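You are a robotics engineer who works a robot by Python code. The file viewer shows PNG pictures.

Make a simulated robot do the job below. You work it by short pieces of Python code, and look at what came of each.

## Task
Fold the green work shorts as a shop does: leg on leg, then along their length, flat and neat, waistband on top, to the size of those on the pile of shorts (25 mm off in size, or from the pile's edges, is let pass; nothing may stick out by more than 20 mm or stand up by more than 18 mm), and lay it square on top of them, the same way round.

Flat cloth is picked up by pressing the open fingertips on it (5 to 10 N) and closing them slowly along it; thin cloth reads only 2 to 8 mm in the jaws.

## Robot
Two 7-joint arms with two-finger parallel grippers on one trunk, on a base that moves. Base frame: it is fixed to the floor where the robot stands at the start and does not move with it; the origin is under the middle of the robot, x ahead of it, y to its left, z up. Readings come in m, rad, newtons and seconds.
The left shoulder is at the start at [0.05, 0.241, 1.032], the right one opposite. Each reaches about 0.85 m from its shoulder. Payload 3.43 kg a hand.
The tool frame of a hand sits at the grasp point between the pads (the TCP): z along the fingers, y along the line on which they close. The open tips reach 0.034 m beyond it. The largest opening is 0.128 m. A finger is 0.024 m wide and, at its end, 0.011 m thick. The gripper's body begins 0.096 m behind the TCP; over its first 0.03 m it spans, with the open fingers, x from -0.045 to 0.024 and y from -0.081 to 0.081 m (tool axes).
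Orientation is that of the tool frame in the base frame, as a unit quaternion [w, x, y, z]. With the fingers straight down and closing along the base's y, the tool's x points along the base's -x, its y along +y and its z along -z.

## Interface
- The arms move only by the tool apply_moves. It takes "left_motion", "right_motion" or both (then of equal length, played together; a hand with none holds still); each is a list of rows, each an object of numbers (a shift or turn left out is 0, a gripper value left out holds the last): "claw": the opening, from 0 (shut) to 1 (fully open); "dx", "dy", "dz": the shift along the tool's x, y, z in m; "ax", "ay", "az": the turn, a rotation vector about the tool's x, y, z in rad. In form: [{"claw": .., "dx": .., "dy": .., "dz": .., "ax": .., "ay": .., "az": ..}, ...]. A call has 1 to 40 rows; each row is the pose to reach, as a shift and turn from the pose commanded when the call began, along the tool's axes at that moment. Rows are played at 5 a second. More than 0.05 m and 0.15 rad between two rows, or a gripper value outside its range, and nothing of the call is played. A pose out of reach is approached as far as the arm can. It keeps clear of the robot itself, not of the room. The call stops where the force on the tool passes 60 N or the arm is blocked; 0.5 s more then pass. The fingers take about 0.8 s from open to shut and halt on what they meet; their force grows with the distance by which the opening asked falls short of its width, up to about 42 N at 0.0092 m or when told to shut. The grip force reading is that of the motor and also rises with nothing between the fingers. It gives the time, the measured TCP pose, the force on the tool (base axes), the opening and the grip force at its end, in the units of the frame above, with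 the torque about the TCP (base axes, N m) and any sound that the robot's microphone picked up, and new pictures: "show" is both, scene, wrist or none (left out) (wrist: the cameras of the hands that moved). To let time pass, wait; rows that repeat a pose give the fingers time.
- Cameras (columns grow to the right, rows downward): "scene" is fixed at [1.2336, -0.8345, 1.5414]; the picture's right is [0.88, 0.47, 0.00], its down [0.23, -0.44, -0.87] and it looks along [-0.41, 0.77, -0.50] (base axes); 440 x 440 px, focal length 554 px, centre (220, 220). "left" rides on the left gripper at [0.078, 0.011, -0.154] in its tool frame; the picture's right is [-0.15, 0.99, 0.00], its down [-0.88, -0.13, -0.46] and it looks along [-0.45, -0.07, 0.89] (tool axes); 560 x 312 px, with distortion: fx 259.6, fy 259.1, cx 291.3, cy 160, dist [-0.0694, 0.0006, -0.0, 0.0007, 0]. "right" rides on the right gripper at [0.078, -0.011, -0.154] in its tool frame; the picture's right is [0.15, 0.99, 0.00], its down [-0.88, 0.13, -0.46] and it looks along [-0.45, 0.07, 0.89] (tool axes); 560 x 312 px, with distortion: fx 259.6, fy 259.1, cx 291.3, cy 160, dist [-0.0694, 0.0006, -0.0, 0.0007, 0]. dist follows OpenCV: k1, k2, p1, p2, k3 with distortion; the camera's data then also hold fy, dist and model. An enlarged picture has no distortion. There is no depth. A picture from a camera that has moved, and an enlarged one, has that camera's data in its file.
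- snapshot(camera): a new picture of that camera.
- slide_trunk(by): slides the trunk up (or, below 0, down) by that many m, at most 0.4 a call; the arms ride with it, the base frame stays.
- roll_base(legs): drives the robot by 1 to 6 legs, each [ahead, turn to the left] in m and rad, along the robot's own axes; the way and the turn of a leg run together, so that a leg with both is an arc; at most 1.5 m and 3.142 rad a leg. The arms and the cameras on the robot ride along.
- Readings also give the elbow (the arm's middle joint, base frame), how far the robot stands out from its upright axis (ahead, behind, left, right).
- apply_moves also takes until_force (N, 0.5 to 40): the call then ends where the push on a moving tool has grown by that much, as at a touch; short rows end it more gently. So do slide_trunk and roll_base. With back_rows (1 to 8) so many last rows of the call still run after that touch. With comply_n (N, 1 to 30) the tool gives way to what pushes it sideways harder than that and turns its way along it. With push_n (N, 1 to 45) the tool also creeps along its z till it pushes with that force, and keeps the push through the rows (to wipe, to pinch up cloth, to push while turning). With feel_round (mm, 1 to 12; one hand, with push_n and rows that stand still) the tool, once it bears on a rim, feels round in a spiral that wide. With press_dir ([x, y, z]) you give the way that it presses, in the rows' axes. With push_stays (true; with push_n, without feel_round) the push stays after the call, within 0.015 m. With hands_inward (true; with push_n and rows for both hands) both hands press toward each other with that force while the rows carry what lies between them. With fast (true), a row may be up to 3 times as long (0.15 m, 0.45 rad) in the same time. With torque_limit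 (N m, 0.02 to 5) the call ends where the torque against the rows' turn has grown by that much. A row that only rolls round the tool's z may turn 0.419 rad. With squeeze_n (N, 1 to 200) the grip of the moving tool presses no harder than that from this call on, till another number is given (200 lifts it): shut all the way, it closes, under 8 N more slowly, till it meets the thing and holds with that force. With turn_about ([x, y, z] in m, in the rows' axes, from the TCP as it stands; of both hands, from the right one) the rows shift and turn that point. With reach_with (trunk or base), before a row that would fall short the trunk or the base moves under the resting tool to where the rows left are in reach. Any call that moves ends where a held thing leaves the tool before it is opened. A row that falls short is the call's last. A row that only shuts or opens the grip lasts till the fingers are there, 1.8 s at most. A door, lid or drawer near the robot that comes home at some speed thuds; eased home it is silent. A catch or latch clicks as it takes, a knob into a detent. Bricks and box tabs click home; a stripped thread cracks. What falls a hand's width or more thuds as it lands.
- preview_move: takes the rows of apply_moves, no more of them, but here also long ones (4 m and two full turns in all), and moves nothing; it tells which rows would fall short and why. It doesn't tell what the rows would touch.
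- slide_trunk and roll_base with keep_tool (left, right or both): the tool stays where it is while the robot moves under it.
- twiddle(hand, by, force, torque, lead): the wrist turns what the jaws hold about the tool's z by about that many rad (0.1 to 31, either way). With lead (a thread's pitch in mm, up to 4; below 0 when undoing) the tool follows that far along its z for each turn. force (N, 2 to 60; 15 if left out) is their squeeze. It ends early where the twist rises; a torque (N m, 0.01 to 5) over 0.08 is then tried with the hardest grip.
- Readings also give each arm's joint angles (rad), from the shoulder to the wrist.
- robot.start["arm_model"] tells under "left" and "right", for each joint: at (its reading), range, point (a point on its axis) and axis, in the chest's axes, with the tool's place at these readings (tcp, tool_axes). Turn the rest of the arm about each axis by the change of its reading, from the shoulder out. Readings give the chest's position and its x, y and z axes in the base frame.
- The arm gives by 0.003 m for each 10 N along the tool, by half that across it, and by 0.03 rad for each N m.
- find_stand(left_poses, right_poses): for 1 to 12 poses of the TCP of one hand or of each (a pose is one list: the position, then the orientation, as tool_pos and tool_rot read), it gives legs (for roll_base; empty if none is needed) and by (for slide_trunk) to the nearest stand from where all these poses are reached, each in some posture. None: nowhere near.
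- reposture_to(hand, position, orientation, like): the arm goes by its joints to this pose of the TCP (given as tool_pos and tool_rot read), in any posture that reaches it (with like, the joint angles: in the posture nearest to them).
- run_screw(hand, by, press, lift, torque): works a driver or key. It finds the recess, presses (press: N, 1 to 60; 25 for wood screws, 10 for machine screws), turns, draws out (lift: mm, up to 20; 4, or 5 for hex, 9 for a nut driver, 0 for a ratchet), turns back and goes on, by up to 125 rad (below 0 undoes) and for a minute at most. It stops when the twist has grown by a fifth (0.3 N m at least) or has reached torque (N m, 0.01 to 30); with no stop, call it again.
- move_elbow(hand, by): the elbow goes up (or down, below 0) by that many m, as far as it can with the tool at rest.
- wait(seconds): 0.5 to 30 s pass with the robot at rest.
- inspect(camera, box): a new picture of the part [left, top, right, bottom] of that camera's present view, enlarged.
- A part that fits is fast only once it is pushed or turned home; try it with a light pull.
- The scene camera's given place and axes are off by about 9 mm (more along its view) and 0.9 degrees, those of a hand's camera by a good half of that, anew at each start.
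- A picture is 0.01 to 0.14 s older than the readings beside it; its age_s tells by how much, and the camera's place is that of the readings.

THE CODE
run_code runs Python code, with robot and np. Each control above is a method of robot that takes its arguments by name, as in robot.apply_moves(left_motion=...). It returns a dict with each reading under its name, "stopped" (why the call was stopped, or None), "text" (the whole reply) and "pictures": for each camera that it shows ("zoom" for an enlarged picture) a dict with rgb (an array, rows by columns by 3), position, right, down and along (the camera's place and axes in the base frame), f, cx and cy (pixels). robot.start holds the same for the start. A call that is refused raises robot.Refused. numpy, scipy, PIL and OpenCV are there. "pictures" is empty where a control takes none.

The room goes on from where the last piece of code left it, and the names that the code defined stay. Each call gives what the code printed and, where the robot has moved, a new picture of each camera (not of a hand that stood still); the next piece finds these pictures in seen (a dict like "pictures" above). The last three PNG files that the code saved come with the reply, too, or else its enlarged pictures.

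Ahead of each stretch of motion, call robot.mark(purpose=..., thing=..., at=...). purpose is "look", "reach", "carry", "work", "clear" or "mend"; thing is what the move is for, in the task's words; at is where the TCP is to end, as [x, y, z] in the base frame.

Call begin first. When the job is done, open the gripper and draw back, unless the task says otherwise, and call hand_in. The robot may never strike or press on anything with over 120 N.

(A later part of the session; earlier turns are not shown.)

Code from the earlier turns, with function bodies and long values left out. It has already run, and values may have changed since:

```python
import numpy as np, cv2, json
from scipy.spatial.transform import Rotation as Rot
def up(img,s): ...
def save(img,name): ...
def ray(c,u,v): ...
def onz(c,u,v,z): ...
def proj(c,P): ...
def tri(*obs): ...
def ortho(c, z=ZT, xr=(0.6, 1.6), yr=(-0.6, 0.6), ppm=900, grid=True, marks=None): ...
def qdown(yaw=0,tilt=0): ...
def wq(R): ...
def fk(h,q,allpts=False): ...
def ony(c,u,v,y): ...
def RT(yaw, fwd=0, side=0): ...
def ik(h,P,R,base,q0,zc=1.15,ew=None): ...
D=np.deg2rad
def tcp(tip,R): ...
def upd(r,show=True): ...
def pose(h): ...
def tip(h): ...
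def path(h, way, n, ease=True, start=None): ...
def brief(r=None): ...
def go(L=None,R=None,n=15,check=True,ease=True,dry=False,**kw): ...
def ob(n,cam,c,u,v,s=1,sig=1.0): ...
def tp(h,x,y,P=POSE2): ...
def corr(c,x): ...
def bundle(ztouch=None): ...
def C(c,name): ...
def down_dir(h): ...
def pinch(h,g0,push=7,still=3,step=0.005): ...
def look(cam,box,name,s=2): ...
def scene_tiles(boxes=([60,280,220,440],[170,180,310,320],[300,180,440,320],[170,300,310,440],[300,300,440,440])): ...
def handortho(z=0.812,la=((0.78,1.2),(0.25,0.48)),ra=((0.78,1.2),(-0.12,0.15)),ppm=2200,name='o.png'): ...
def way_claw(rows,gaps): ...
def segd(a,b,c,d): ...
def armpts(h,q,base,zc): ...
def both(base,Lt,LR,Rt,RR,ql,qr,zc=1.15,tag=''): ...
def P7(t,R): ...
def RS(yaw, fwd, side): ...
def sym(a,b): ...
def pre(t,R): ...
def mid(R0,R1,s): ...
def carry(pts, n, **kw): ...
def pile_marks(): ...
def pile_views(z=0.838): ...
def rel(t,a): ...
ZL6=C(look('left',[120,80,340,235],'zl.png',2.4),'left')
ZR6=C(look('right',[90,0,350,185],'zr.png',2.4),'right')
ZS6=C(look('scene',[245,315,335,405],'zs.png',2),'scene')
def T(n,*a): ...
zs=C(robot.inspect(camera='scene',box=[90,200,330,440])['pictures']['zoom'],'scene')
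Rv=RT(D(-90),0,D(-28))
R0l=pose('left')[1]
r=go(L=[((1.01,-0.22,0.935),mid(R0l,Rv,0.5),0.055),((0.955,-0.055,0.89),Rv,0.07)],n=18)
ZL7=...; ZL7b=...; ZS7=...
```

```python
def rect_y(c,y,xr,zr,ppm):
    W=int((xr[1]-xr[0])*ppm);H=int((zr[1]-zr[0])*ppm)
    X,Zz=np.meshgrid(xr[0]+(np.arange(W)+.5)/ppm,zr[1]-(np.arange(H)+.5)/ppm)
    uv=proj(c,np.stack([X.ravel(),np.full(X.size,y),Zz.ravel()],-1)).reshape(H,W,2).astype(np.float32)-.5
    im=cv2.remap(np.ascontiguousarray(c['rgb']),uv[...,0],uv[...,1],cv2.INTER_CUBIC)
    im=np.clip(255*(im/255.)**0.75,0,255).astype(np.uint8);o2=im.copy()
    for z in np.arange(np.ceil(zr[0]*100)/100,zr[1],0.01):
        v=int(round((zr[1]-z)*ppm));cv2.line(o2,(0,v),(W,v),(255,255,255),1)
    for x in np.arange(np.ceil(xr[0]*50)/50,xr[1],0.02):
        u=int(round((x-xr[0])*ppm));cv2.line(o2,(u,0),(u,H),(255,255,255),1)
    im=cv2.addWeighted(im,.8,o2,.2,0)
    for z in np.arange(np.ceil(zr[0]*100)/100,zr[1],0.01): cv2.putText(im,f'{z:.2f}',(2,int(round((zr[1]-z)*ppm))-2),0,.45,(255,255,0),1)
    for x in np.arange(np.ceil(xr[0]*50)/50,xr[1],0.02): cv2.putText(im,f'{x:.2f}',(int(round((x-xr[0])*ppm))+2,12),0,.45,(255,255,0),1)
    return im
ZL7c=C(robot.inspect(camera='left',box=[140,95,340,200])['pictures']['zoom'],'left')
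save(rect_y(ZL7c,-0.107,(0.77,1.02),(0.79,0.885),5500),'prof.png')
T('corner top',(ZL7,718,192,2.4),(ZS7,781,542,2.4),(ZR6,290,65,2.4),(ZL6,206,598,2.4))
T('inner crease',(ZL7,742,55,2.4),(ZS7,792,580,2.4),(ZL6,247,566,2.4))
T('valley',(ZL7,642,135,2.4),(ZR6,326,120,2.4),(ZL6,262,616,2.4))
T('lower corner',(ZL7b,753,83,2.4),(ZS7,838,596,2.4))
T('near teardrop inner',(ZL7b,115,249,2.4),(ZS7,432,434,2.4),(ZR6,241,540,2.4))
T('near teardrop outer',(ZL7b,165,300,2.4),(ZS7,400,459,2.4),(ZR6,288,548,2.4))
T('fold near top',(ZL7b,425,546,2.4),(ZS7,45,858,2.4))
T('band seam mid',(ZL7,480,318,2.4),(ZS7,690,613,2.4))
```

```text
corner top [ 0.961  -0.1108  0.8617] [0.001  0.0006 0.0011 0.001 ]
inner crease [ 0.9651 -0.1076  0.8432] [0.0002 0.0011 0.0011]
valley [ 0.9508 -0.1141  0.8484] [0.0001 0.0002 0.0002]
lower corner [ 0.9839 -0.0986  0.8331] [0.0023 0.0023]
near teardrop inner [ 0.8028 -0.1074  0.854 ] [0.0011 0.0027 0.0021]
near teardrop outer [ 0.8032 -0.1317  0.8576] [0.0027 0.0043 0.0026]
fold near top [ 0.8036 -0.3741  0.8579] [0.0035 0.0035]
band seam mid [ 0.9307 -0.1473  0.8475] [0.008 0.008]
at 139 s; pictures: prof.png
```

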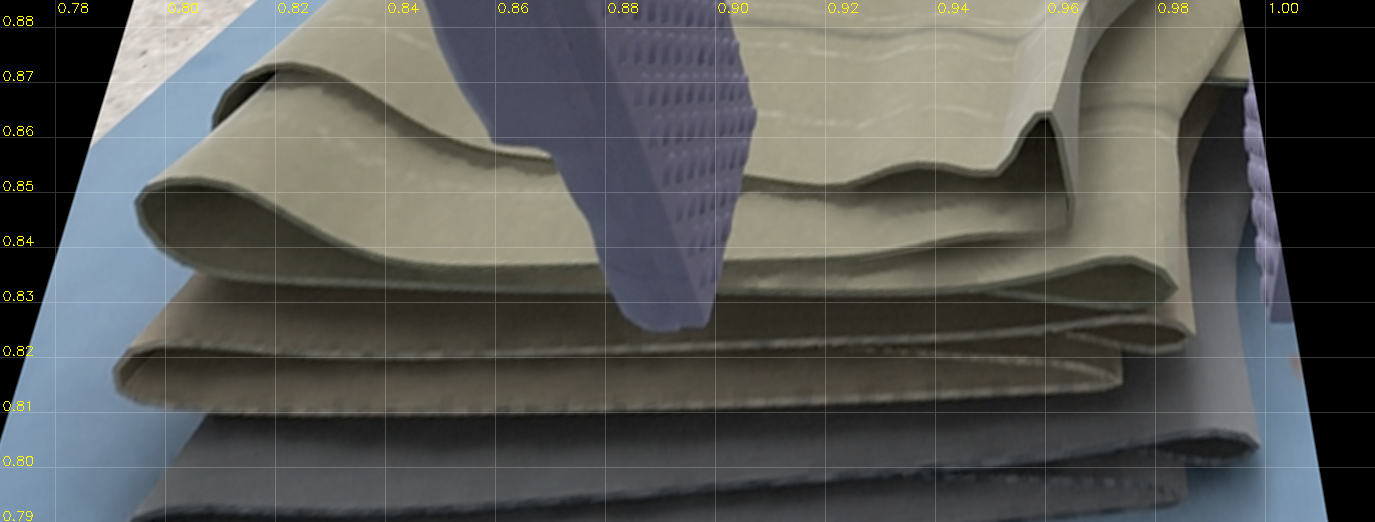

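```python
robot.mark(purpose='mend',thing='green work shorts: press the waistband corner flat',at=[0.968,-0.125,0.872])
Rp=RT(D(-90),0,0)
r=go(L=[((0.94,-0.10,0.882),RT(D(-90),0,D(-12)),0.025),((0.928,-0.124,0.860),Rp,0.0),((0.946,-0.124,0.849),Rp,0.0),((0.969,-0.124,0.844),Rp,0.0)],n=18)
if r is not None:
    r=robot.apply_moves(left_motion=[{}]*8,push_n=14,press_dir=down_dir('left'));upd(r,False);brief(r)
    ZL8=C(look('left',[200,70,380,180],'zl.png',2.4),'left');look('scene',[225,295,315,385],'zs.png');
```

```text
stopped: None | t 142.7 | ["left joints allow a turn about the tool's z of: [2.967, -2.967]", 'stops so far: 1']
left tip [ 0.9694 -0.1238  0.8436] F [1.3, -0.9, -0.6] gap 0.0 32.2 elbow [0.961, 0.167, 1.181] q [1.962, 1.276, -2.145, 2.119, 1.564, -1.353, 0.042]
right tip [ 0.8281 -0.3794  0.9295] F [1.9, -0.3, -0.3] gap 0.0397 0.0 elbow [0.456, -0.587, 1.147] q [1.555, 0.44, -1.496, 1.805, -1.588, 1.154, 0.593]
chest [0.4734, -0.0963, 1.1506] [0.4748, -0.0965, -0.787]
stopped: None | t 144.5 | ["left joints allow a turn about the tool's z of: [2.967, -2.967]", 'stops so far: 1']
left tip [ 0.9693 -0.124   0.8377] F [-0.4, 2.3, 11.6] gap 0.0 32.4 elbow [0.962, 0.166, 1.179] q [1.943, 1.272, -2.147, 2.117, 1.548, -1.335, 0.045]
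right tip [ 0.8274 -0.3792  0.9298] F [1.4, -0.5, -0.8] gap 0.0397 0.1 elbow [0.456, -0.587, 1.147] q [1.553, 0.44, -1.496, 1.805, -1.588, 1.154, 0.593]
chest [0.4724, -0.0961, 1.1506] [0.4748, -0.0965, -0.787]
at 145 s; pictures: scene, left, zl.png, zs.png
```

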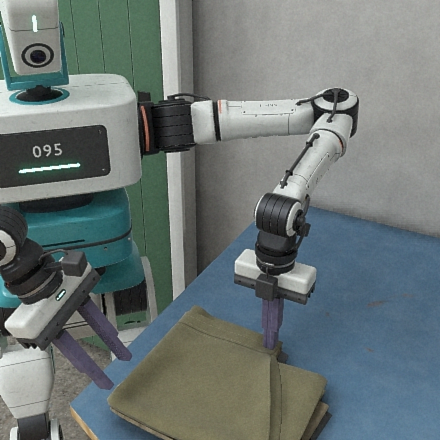

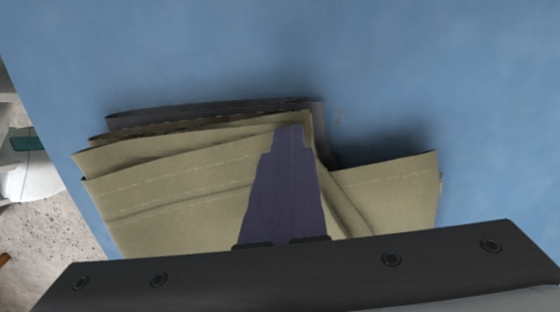

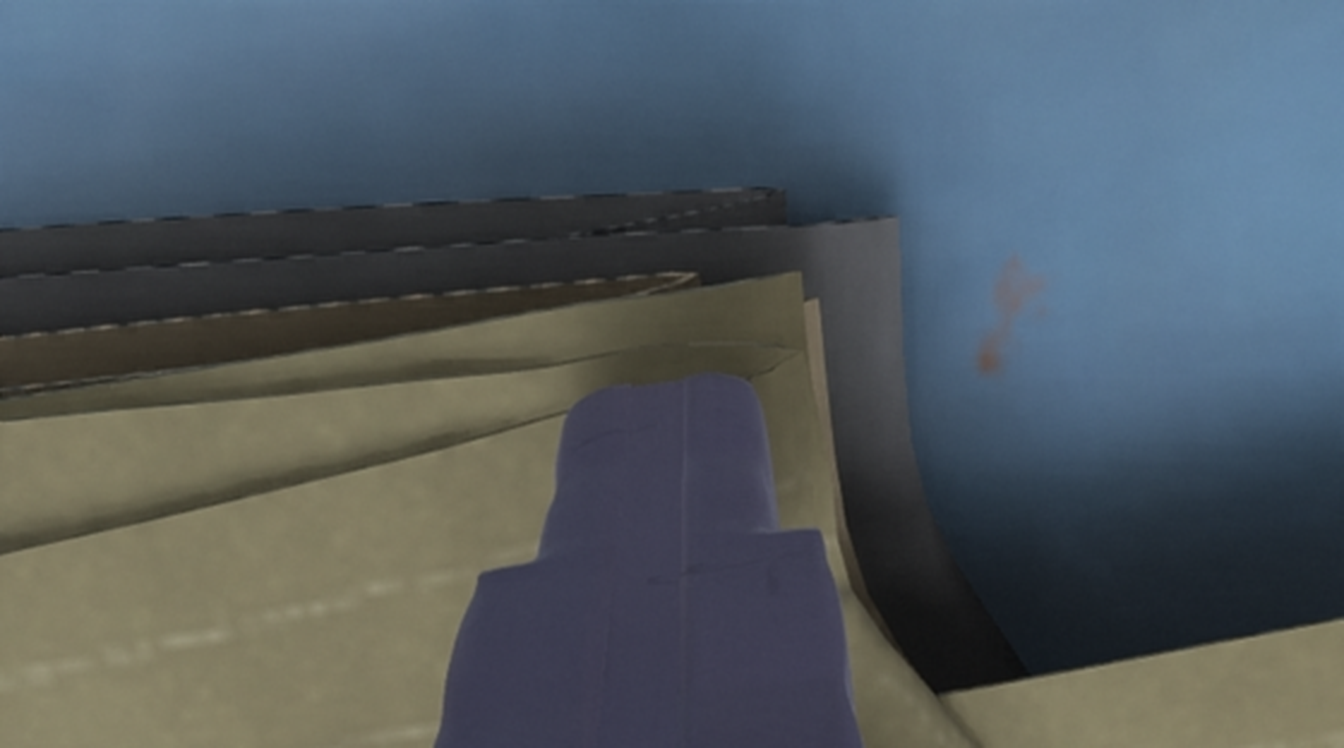

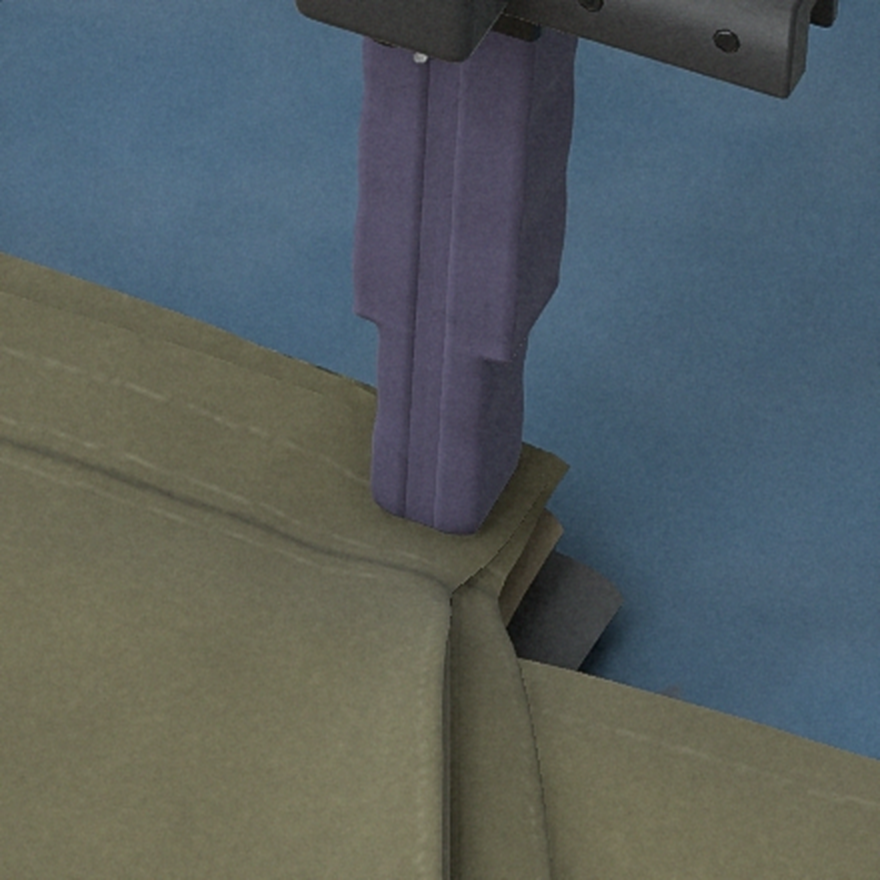

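```python
r=robot.wait(seconds=30);upd(r,False);brief(r)
ZS9=C(look('scene',[100,295,220,415],'zs.png',2.4),'scene')
def onx(c,u,v,x):
    o,d=ray(c,u,v); return o+d*(x-o[0])/d[0]
im=ZS9['rgb'].astype(int)
for v in range(50,400,20):
    row=im[v];g=np.where((row[:,1]-row[:,2]>8)&(row[:,0]>60)&(row[:,0]-row[:,1]<12))[0]
    g=[u for u in g if np.all(row[u:u+12,1]-row[u:u+12,2]>8)]
    if len(g): print(v,g[0],onx(ZS9,g[0],v+.5,0.803).round(4))
look('right',[90,0,350,185],'zr.png',2.4);
```

```text
stopped: None | t 174.5 | ['stops so far: 1']
left tip [ 0.9695 -0.1243  0.8377] F [-0.2, 2.1, 11.8] gap 0.0 32.2 elbow [0.962, 0.166, 1.179] q [1.943, 1.274, -2.145, 2.119, 1.546, -1.335, 0.045]
right tip [ 0.8274 -0.3793  0.9299] F [1.5, -0.3, -0.9] gap 0.0397 0.1 elbow [0.456, -0.587, 1.147] q [1.555, 0.44, -1.496, 1.805, -1.588, 1.154, 0.593]
chest [0.4726, -0.0961, 1.1506] [0.4748, -0.0965, -0.787]
50 209 [ 0.803  -0.2352  0.9364]
70 106 [ 0.803  -0.31    0.9793]
90 58 [ 0.803  -0.3414  0.9919]
110 61 [ 0.803  -0.341   0.9811]
130 256 [ 0.803  -0.2005  0.8617]
150 238 [ 0.803  -0.2169  0.8618]
170 220 [ 0.803  -0.2329  0.8619]
190 0 [ 0.803  -0.3823  0.9716]
210 182 [ 0.803  -0.2653  0.8633]
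230 164 [ 0.803  -0.2801  0.8634]
250 145 [ 0.803  -0.2953  0.8641]
270 127 [ 0.803  -0.3094  0.8641]
290 109 [ 0.803  -0.3232  0.8642]
310 91 [ 0.803  -0.3367  0.8642]
330 68 [ 0.803  -0.353   0.8672]
350 51 [ 0.803  -0.3651  0.8667]
370 34 [ 0.803  -0.377   0.8661]
390 29 [ 0.803  -0.3817  0.8587]
at 175 s; pictures: scene, zs.png, zr.png
```

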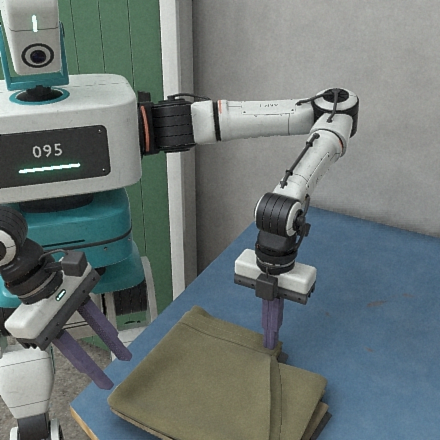

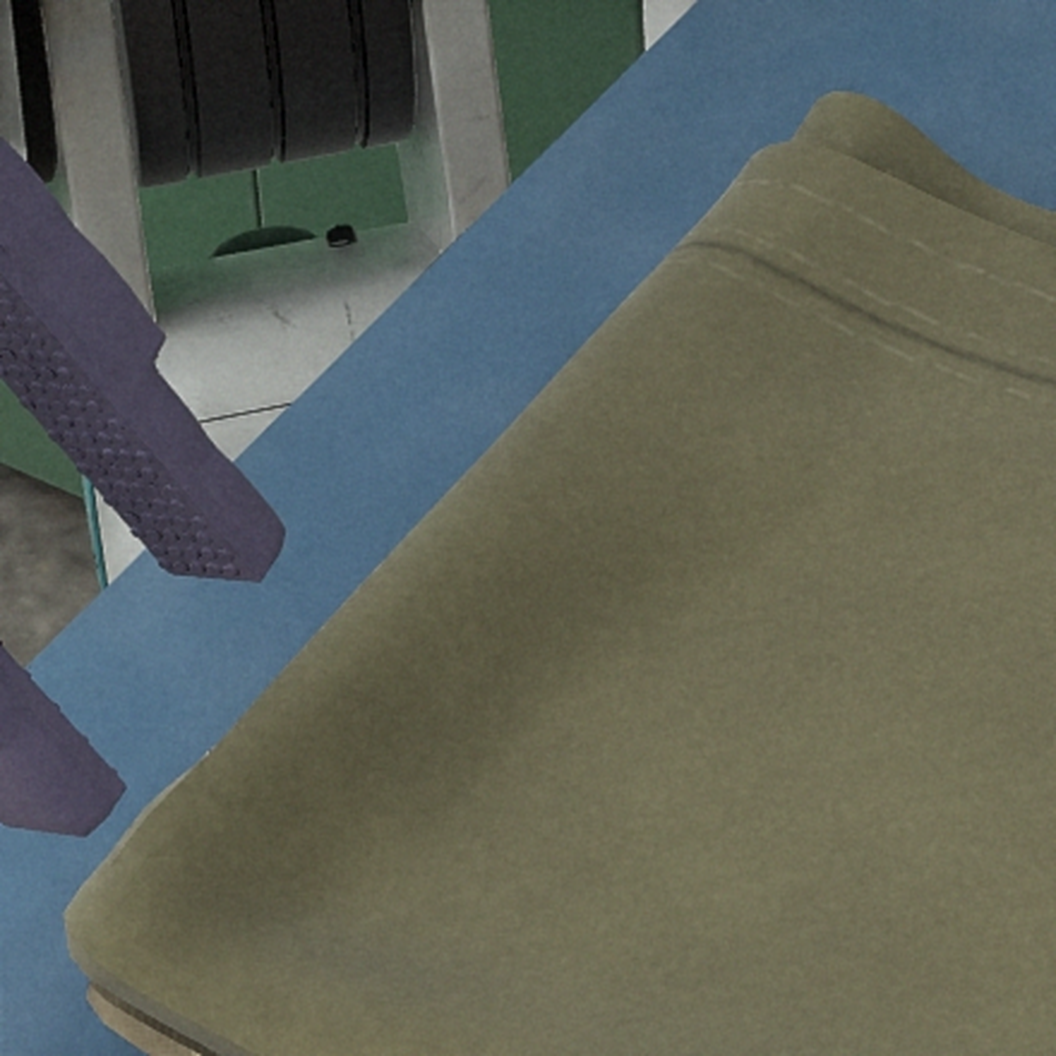

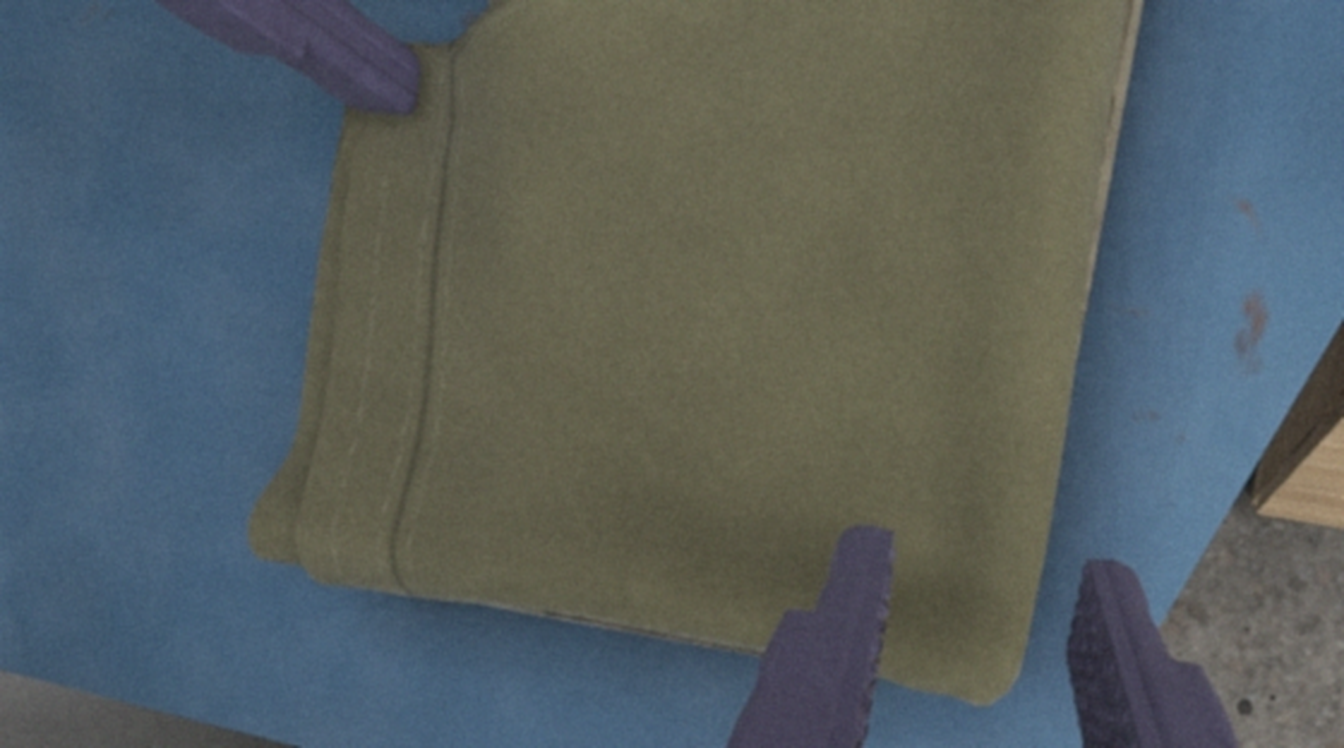

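```python
robot.mark(purpose='clear',thing='green work shorts: lift off and check the height',at=[1.0,-0.01,0.91])
Rv2=Rot.from_euler('z',D(-28))*RT(D(-90),0,D(-45))
r=go(L=[((0.971,-0.12,0.868),mid(Rp,Rv2,0.08),0.01),((0.985,-0.08,0.89),mid(Rp,Rv2,0.5),0.07),((1.0,-0.03,0.89),Rv2,0.128)],n=15)
if r is not None:
    ZL9=C(look('left',[190,130,400,245],'zl.png',2.4),'left');ZS9b=C(look('scene',[100,210,330,440],'zs.png',2.4),'scene')
    save(np.ascontiguousarray(up(ZL9['rgb'],2.4)[::-1,::-1]),'zl.png')
```

```text
stopped: None | t 178.0 | ["left joints allow a turn about the tool's z of: [1.571, -4.712]", 'stops so far: 1']
left tip [ 1.0002 -0.0295  0.8845] F [1.2, 1.1, -0.9] gap 0.128 0.1 elbow [0.835, 0.299, 1.088] q [2.122, 1.957, -2.15, 1.723, 2.147, -1.452, -1.494]
right tip [ 0.828  -0.3795  0.9296] F [1.0, -0.3, -0.7] gap 0.0397 0.1 elbow [0.456, -0.587, 1.147] q [1.555, 0.44, -1.496, 1.805, -1.587, 1.155, 0.593]
chest [0.4733, -0.0963, 1.1505] [0.4748, -0.0965, -0.787]
at 178 s; pictures: scene, left, zs.png, zl.png
```

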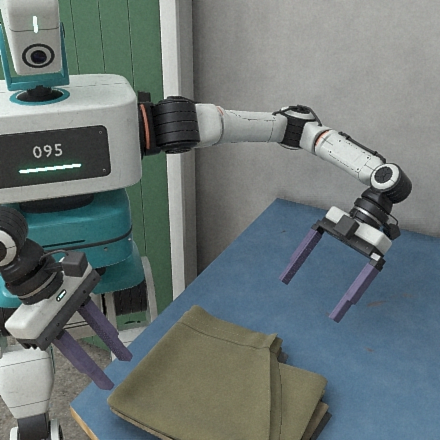

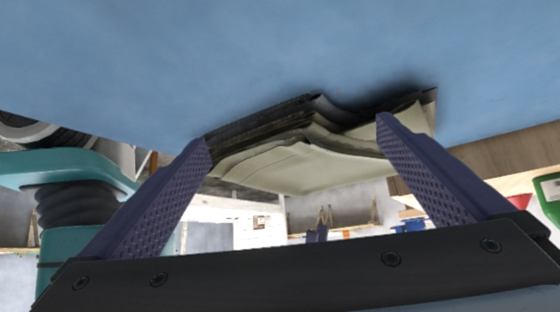

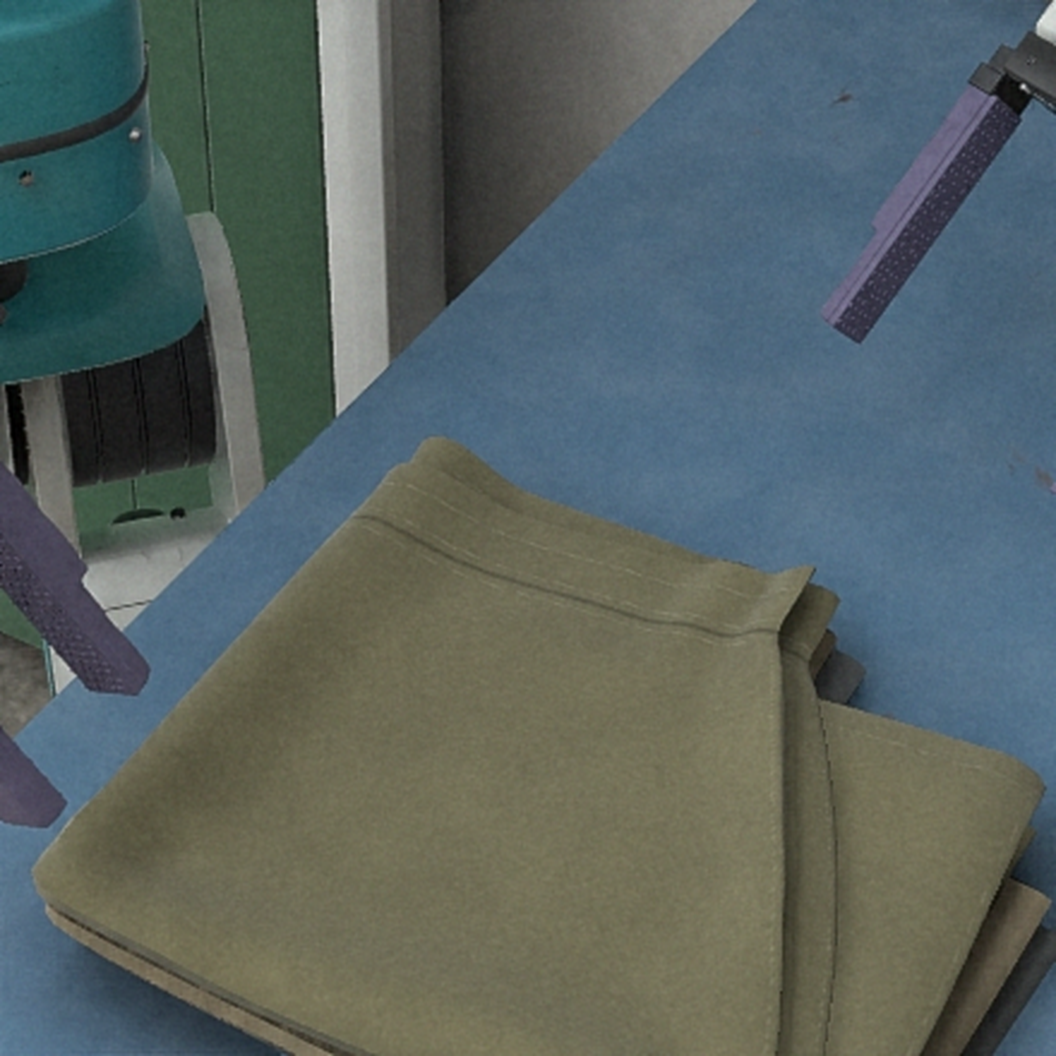

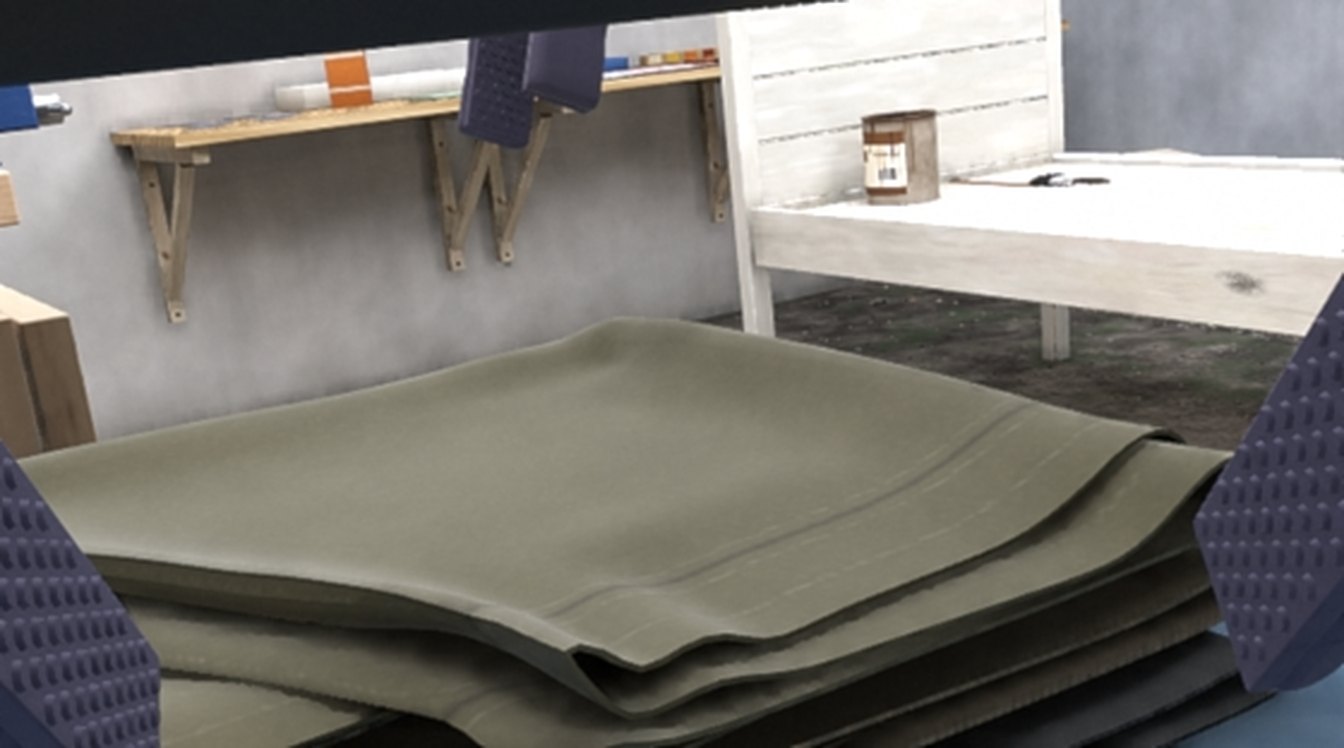

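```python
H_,W_=up(ZL9['rgb'],2.4).shape[:2]
fl=lambda u,v:((W_-u)/2.4,(H_-v)/2.4)
T('corner top',(ZL9,*fl(573,650),1),(ZS9b,815,567,2.4))
for uv in [(620,317),(700,322),(800,342),(900,366),(1000,394),(1100,418),(1160,428)]: print('ridge',onx(ZL9,*fl(*uv),0.808).round(4))
for uv in [(620,317),(560,338),(450,365),(300,402),(100,441)]: print('fold',ony(ZL9,*fl(*uv),-0.366).round(4))
for uv in [(1000,547),(900,585),(780,636)]: print('waist edge outer',ony(ZL9,*fl(*uv),-0.118).round(4))
# check of the camera's pitch against the right fingertips, whose place is known
p,R=pose('right')
for sx in(-.011,.011):
    for sy in(-.025,.025):
        uv=proj(ZL9,p+R.apply([sx,sy,0.034]))[0];print(sx,sy,(W_-uv[0]*2.4).round(),(H_-uv[1]*2.4).round())
ZR9=C(look('right',[90,0,350,185],'zr.png',2.4),'right')
```

```text
corner top [ 0.9751 -0.111   0.8557] [0.0005 0.0005]
ridge [ 0.808  -0.3648  0.8596]
ridge [ 0.808  -0.3143  0.8628]
ridge [ 0.808  -0.2612  0.8619]
ridge [ 0.808 -0.216  0.86 ]
ridge [ 0.808  -0.177   0.8573]
ridge [ 0.808  -0.143   0.8559]
ridge [ 0.808  -0.1245  0.8563]
fold [ 0.8073 -0.366   0.8594]
fold [ 0.8321 -0.366   0.8567]
fold [ 0.8743 -0.366   0.8558]
fold [ 0.9271 -0.366   0.8546]
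fold [ 0.9892 -0.366   0.8562]
waist edge outer [ 0.8662 -0.118   0.8441]
waist edge outer [ 0.8944 -0.118   0.8435]
waist edge outer [ 0.9255 -0.118   0.8417]
-0.011 -0.025 588.0 109.0
-0.011 0.025 519.0 147.0
0.011 -0.025 528.0 89.0
0.011 0.025 463.0 129.0
at 178 s; pictures: zr.png
```

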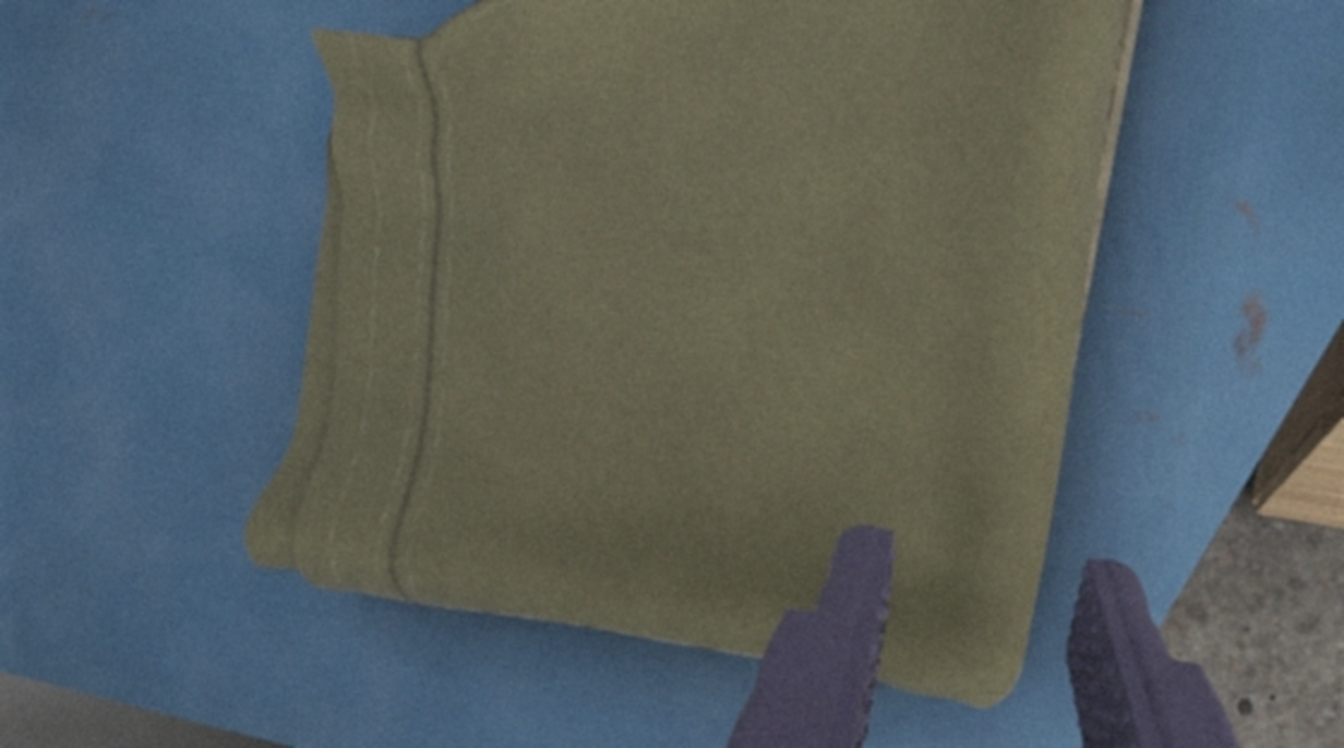

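```python
robot.mark(purpose='work',thing='green work shorts: press the centre fold flat',at=[0.805,-0.29,0.878])
Rq=RS(D(180),0,0)
r=go(R=[((0.812,-0.315,0.905),mid(pose('right')[1],Rq,0.75),0.055),((0.805,-0.292,0.872),Rq,0.058),((0.805,-0.292,0.853),Rq,0.058)],n=13)
if r is not None:
    r=robot.apply_moves(right_motion=[{}]*8,push_n=18,press_dir=down_dir('right'));upd(r,False);brief(r)
    r=robot.wait(seconds=25);upd(r,False);brief(r)
    z=look('left',[190,130,400,245],'zl.png',2.4);save(np.ascontiguousarray(up(z['rgb'],2.4)[::-1,::-1]),'zl.png');look('scene',[95,295,235,435],'zs.png',2.4);
```

```text
stopped: None | t 180.9 | ["right joints allow a turn about the tool's z of: [2.269, -3.665]", 'stops so far: 1']
left tip [ 1.0003 -0.0294  0.8844] F [1.5, 1.6, 1.0] gap 0.128 0.0 elbow [0.835, 0.299, 1.088] q [2.122, 1.957, -2.15, 1.721, 2.149, -1.452, -1.494]
right tip [ 0.8042 -0.2917  0.8525] F [0.4, -1.1, 2.0] gap 0.0577 0.1 elbow [0.583, -0.489, 1.157] q [1.599, -0.08, -1.688, 1.511, -1.531, 1.461, 0.787]
chest [0.4734, -0.0963, 1.1505] [0.4748, -0.0965, -0.787]
stopped: None | t 182.7 | ["right joints allow a turn about the tool's z of: [2.094, -3.665]", 'stops so far: 1']
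left tip [ 0.9996 -0.0291  0.8847] F [1.5, 1.6, 0.9] gap 0.128 0.0 elbow [0.835, 0.299, 1.088] q [2.122, 1.957, -2.15, 1.723, 2.149, -1.45, -1.494]
right tip [ 0.8055 -0.2922  0.8386] F [0.5, -2.9, 16.9] gap 0.0576 0.0 elbow [0.583, -0.489, 1.15] q [1.576, -0.082, -1.71, 1.508, -1.559, 1.433, 0.787]
chest [0.4726, -0.0961, 1.1506] [0.4748, -0.0965, -0.787]
stopped: None | t 207.7 | ['stops so far: 1']
left tip [ 0.9996 -0.0291  0.8849] F [1.5, 1.7, 1.0] gap 0.128 0.0 elbow [0.835, 0.299, 1.088] q [2.122, 1.957, -2.15, 1.723, 2.149, -1.452, -1.494]
right tip [ 0.8055 -0.2918  0.8387] F [0.7, -2.2, 16.2] gap 0.0576 0.0 elbow [0.583, -0.489, 1.15] q [1.578, -0.082, -1.71, 1.51, -1.559, 1.433, 0.789]
chest [0.4727, -0.0961, 1.1505] [0.4748, -0.0965, -0.787]
at 208 s; pictures: scene, right, zl.png, zs.png
```

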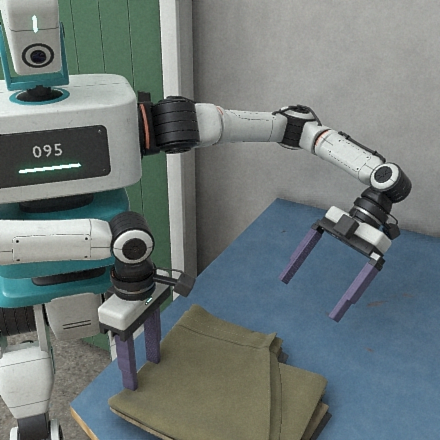

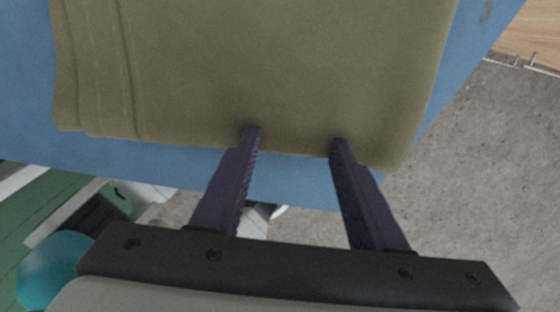

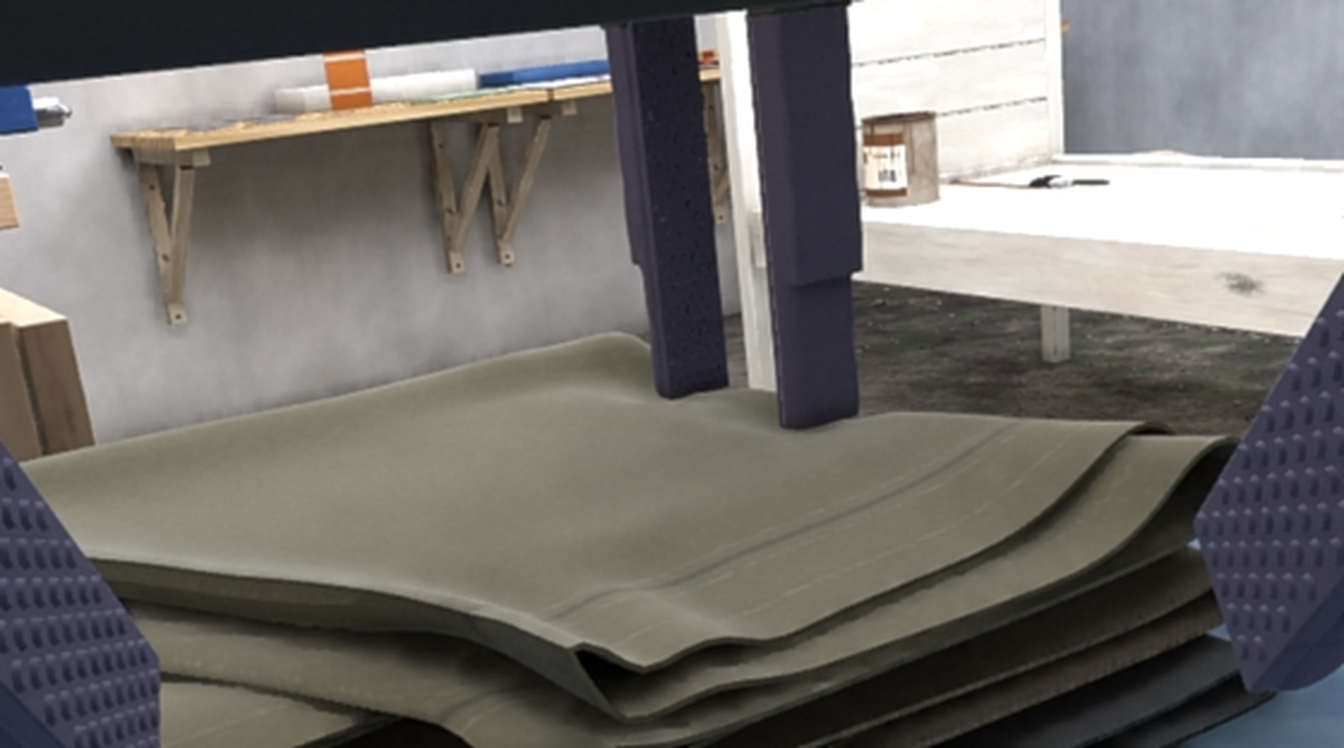

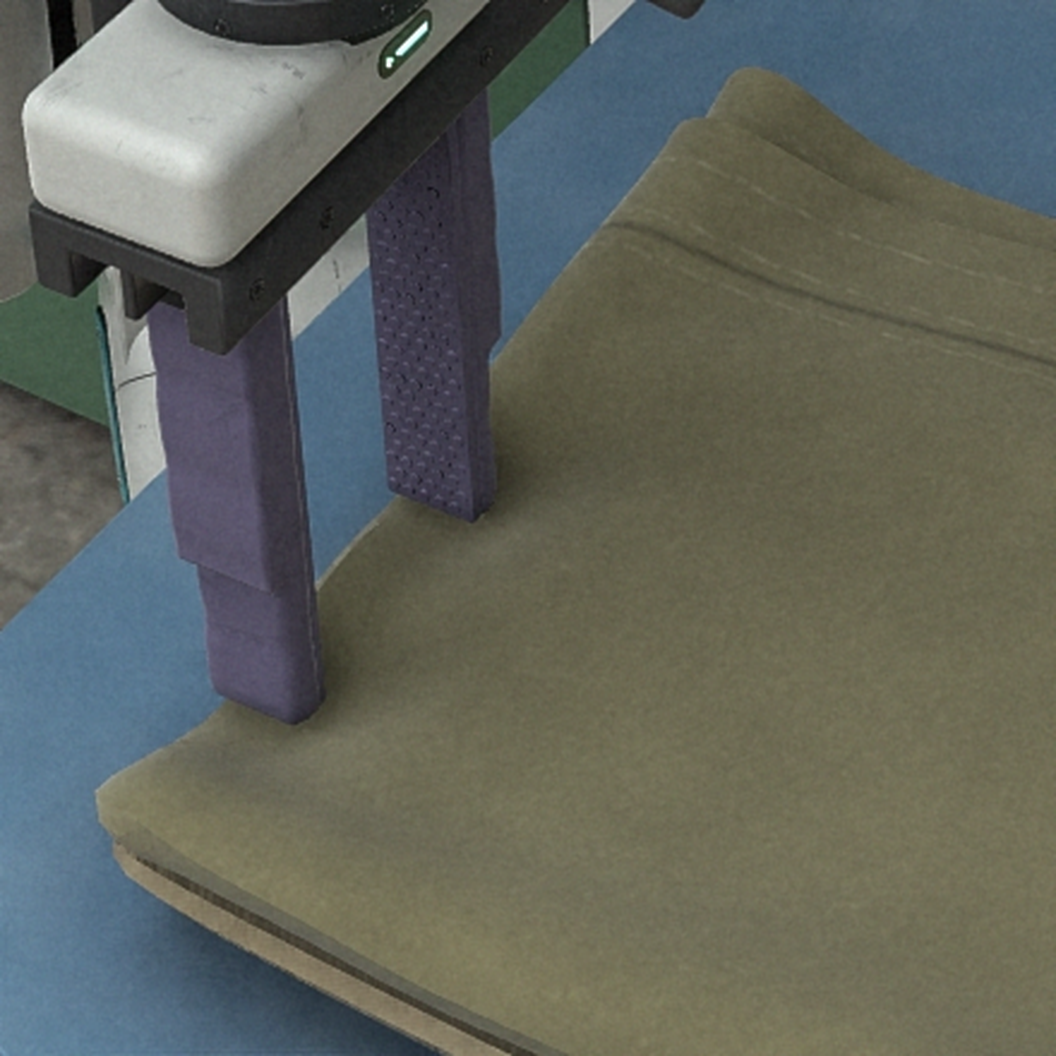

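```python
robot.mark(purpose='clear',thing='green work shorts: lift off the centre fold',at=[0.805,-0.29,0.945])
r=go(R=[((0.805,-0.292,0.915),Rq)],n=7)
def profile():
    z=C(robot.inspect(camera='left',box=[190,130,400,245])['pictures']['zoom'],'left')
    im=np.ascontiguousarray(up(z['rgb'],2.4)[::-1,::-1]);H,W=im.shape[:2]
    for zz,col in((0.85,(0,255,255)),(0.86,(255,0,0))):
        for P in ([[0.808,y,zz] for y in np.linspace(-0.37,-0.11,20)],[[x,-0.366,zz] for x in np.linspace(0.808,1.05,20)]):
            uv=proj(z,np.array(P));pts=np.stack([W-uv[:,0]*2.4,H-uv[:,1]*2.4],-1).round().astype(np.int32);cv2.polylines(im,[pts],False,col,1)
    for y in(-0.35,-0.3,-0.25,-0.2,-0.15):
        uv=proj(z,[0.808,y,0.868])[0];cv2.putText(im,f'{y}',(int(W-uv[0]*2.4)-20,int(H-uv[1]*2.4)),0,.5,(255,0,0),1)
    save(im,'zl.png');return z
ZL10=profile();look('scene',[100,210,330,440],'zs.png',2.4);
```

```text
stopped: None | t 209.5 | ["right joints allow a turn about the tool's z of: [2.269, -3.665]", 'stops so far: 1']
left tip [ 1.0001 -0.0294  0.8847] F [1.2, 2.1, 0.4] gap 0.128 0.1 elbow [0.835, 0.299, 1.088] q [2.122, 1.957, -2.149, 1.723, 2.149, -1.452, -1.494]
right tip [ 0.8044 -0.2922  0.9074] F [0.0, -0.3, 1.5] gap 0.0577 0.1 elbow [0.58, -0.49, 1.185] q [1.684, -0.073, -1.602, 1.511, -1.45, 1.545, 0.78]
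chest [0.4734, -0.0963, 1.1505] [0.4748, -0.0965, -0.787]
at 210 s; pictures: scene, right, zl.png, zs.png
```

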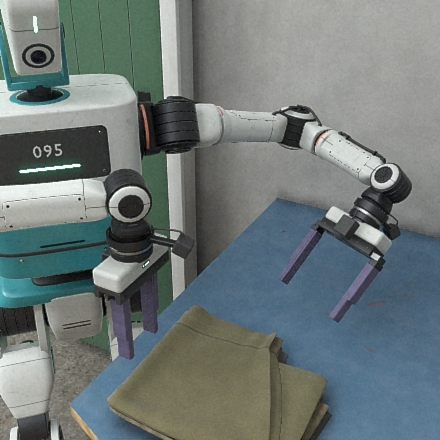

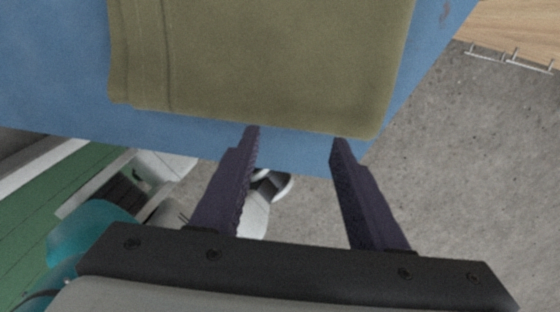

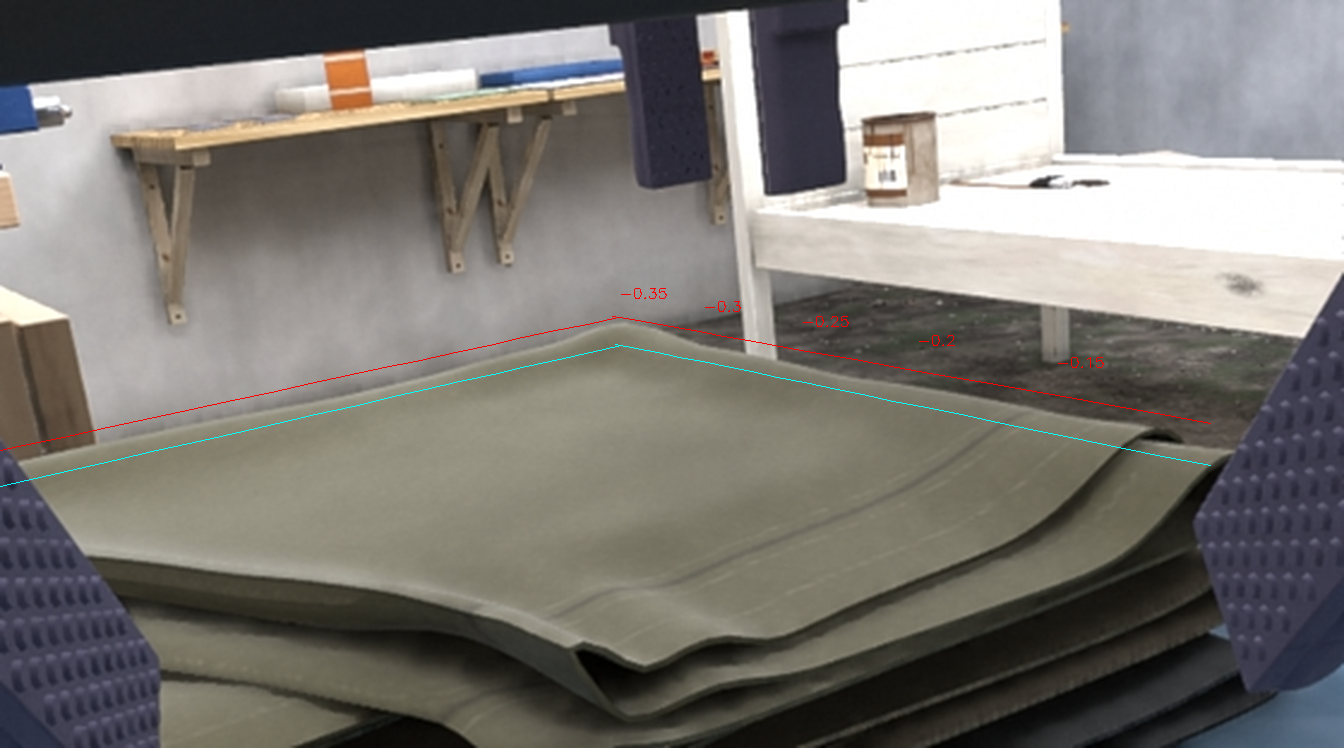

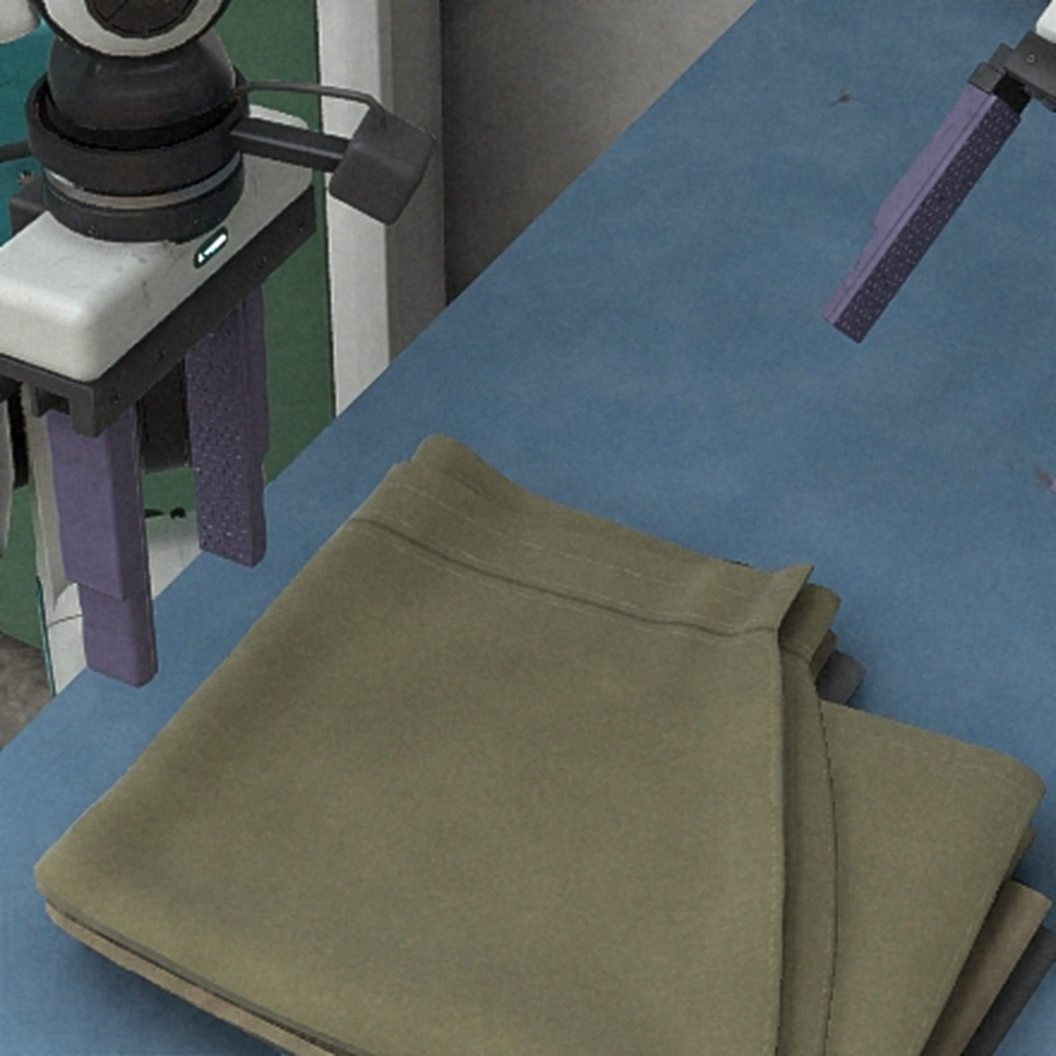

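```python
robot.mark(purpose='work',thing='green work shorts: press the corner of the folds flat',at=[0.807,-0.329,0.876])
r=go(R=[((0.807,-0.325,0.882),Rq),((0.807,-0.329,0.852),Rq)],n=8)
if r is not None:
    r=robot.apply_moves(right_motion=[{}]*8,push_n=18,press_dir=down_dir('right'));upd(r,False);brief(r)
    r=robot.wait(seconds=22);upd(r,False)
    robot.mark(purpose='clear',thing='green work shorts: draw back',at=[0.86,-0.30,1.07])
    Re=RS(D(180),D(12),0)
    r=go(R=[((0.809,-0.328,0.90),Rq,0.062),((0.835,-0.315,0.98),mid(Rq,Re,0.6),0.105),((0.875,-0.30,1.04),Re,0.128)],n=14)
    ZL11=profile();look('scene',[100,210,330,440],'zs.png',2.4)
    Rc=C(robot.snapshot(camera='right')['pictures']['right'],'right')
    save(ortho([Rc],z=0.845,xr=(0.74,1.16),yr=(-0.46,-0.02),ppm=2000,marks=pile_marks()),'o.png')
```

```text
stopped: None | t 211.4 | ["right joints allow a turn about the tool's z of: [2.269, -3.665]", 'stops so far: 1']
left tip [ 1.0001 -0.0294  0.8846] F [1.2, 2.1, 0.6] gap 0.128 0.1 elbow [0.835, 0.299, 1.088] q [2.122, 1.957, -2.149, 1.723, 2.149, -1.452, -1.494]
right tip [ 0.8064 -0.3289  0.8516] F [-0.1, -1.6, 1.9] gap 0.0578 0.2 elbow [0.567, -0.508, 1.155] q [1.593, -0.002, -1.686, 1.506, -1.539, 1.456, 0.712]
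chest [0.4734, -0.0963, 1.1505] [0.4748, -0.0965, -0.787]
stopped: None | t 213.2 | ["right joints allow a turn about the tool's z of: [2.269, -3.665]", 'stops so far: 1']
left tip [ 0.9995 -0.0291  0.8847] F [1.2, 2.1, 0.5] gap 0.128 0.1 elbow [0.835, 0.299, 1.088] q [2.122, 1.957, -2.15, 1.723, 2.149, -1.452, -1.494]
right tip [ 0.8077 -0.3304  0.8409] F [0.0, -3.8, 16.8] gap 0.058 1.1 elbow [0.568, -0.506, 1.15] q [1.578, -0.009, -1.705, 1.501, -1.566, 1.44, 0.719]
chest [0.4726, -0.096, 1.1505] [0.4748, -0.0965, -0.787]
stopped: None | t 238.5 | ["right joints allow a turn about the tool's z of: [2.618, -3.665]", 'stops so far: 1']
left tip [ 1.0001 -0.0293  0.8846] F [0.9, 1.8, -2.0] gap 0.128 0.0 elbow [0.835, 0.299, 1.088] q [2.122, 1.957, -2.149, 1.723, 2.149, -1.452, -1.494]
right tip [ 0.8749 -0.3014  1.0329] F [0.6, -0.1, -0.6] gap 0.1278 0.0 elbow [0.578, -0.472, 1.242] q [1.864, -0.108, -1.435, 1.314, -1.422, 1.574, 0.654]
chest [0.4733, -0.0962, 1.1505] [0.4748, -0.0965, -0.787]
at 239 s; pictures: scene, right, zl.png, zs.png, o.png
```

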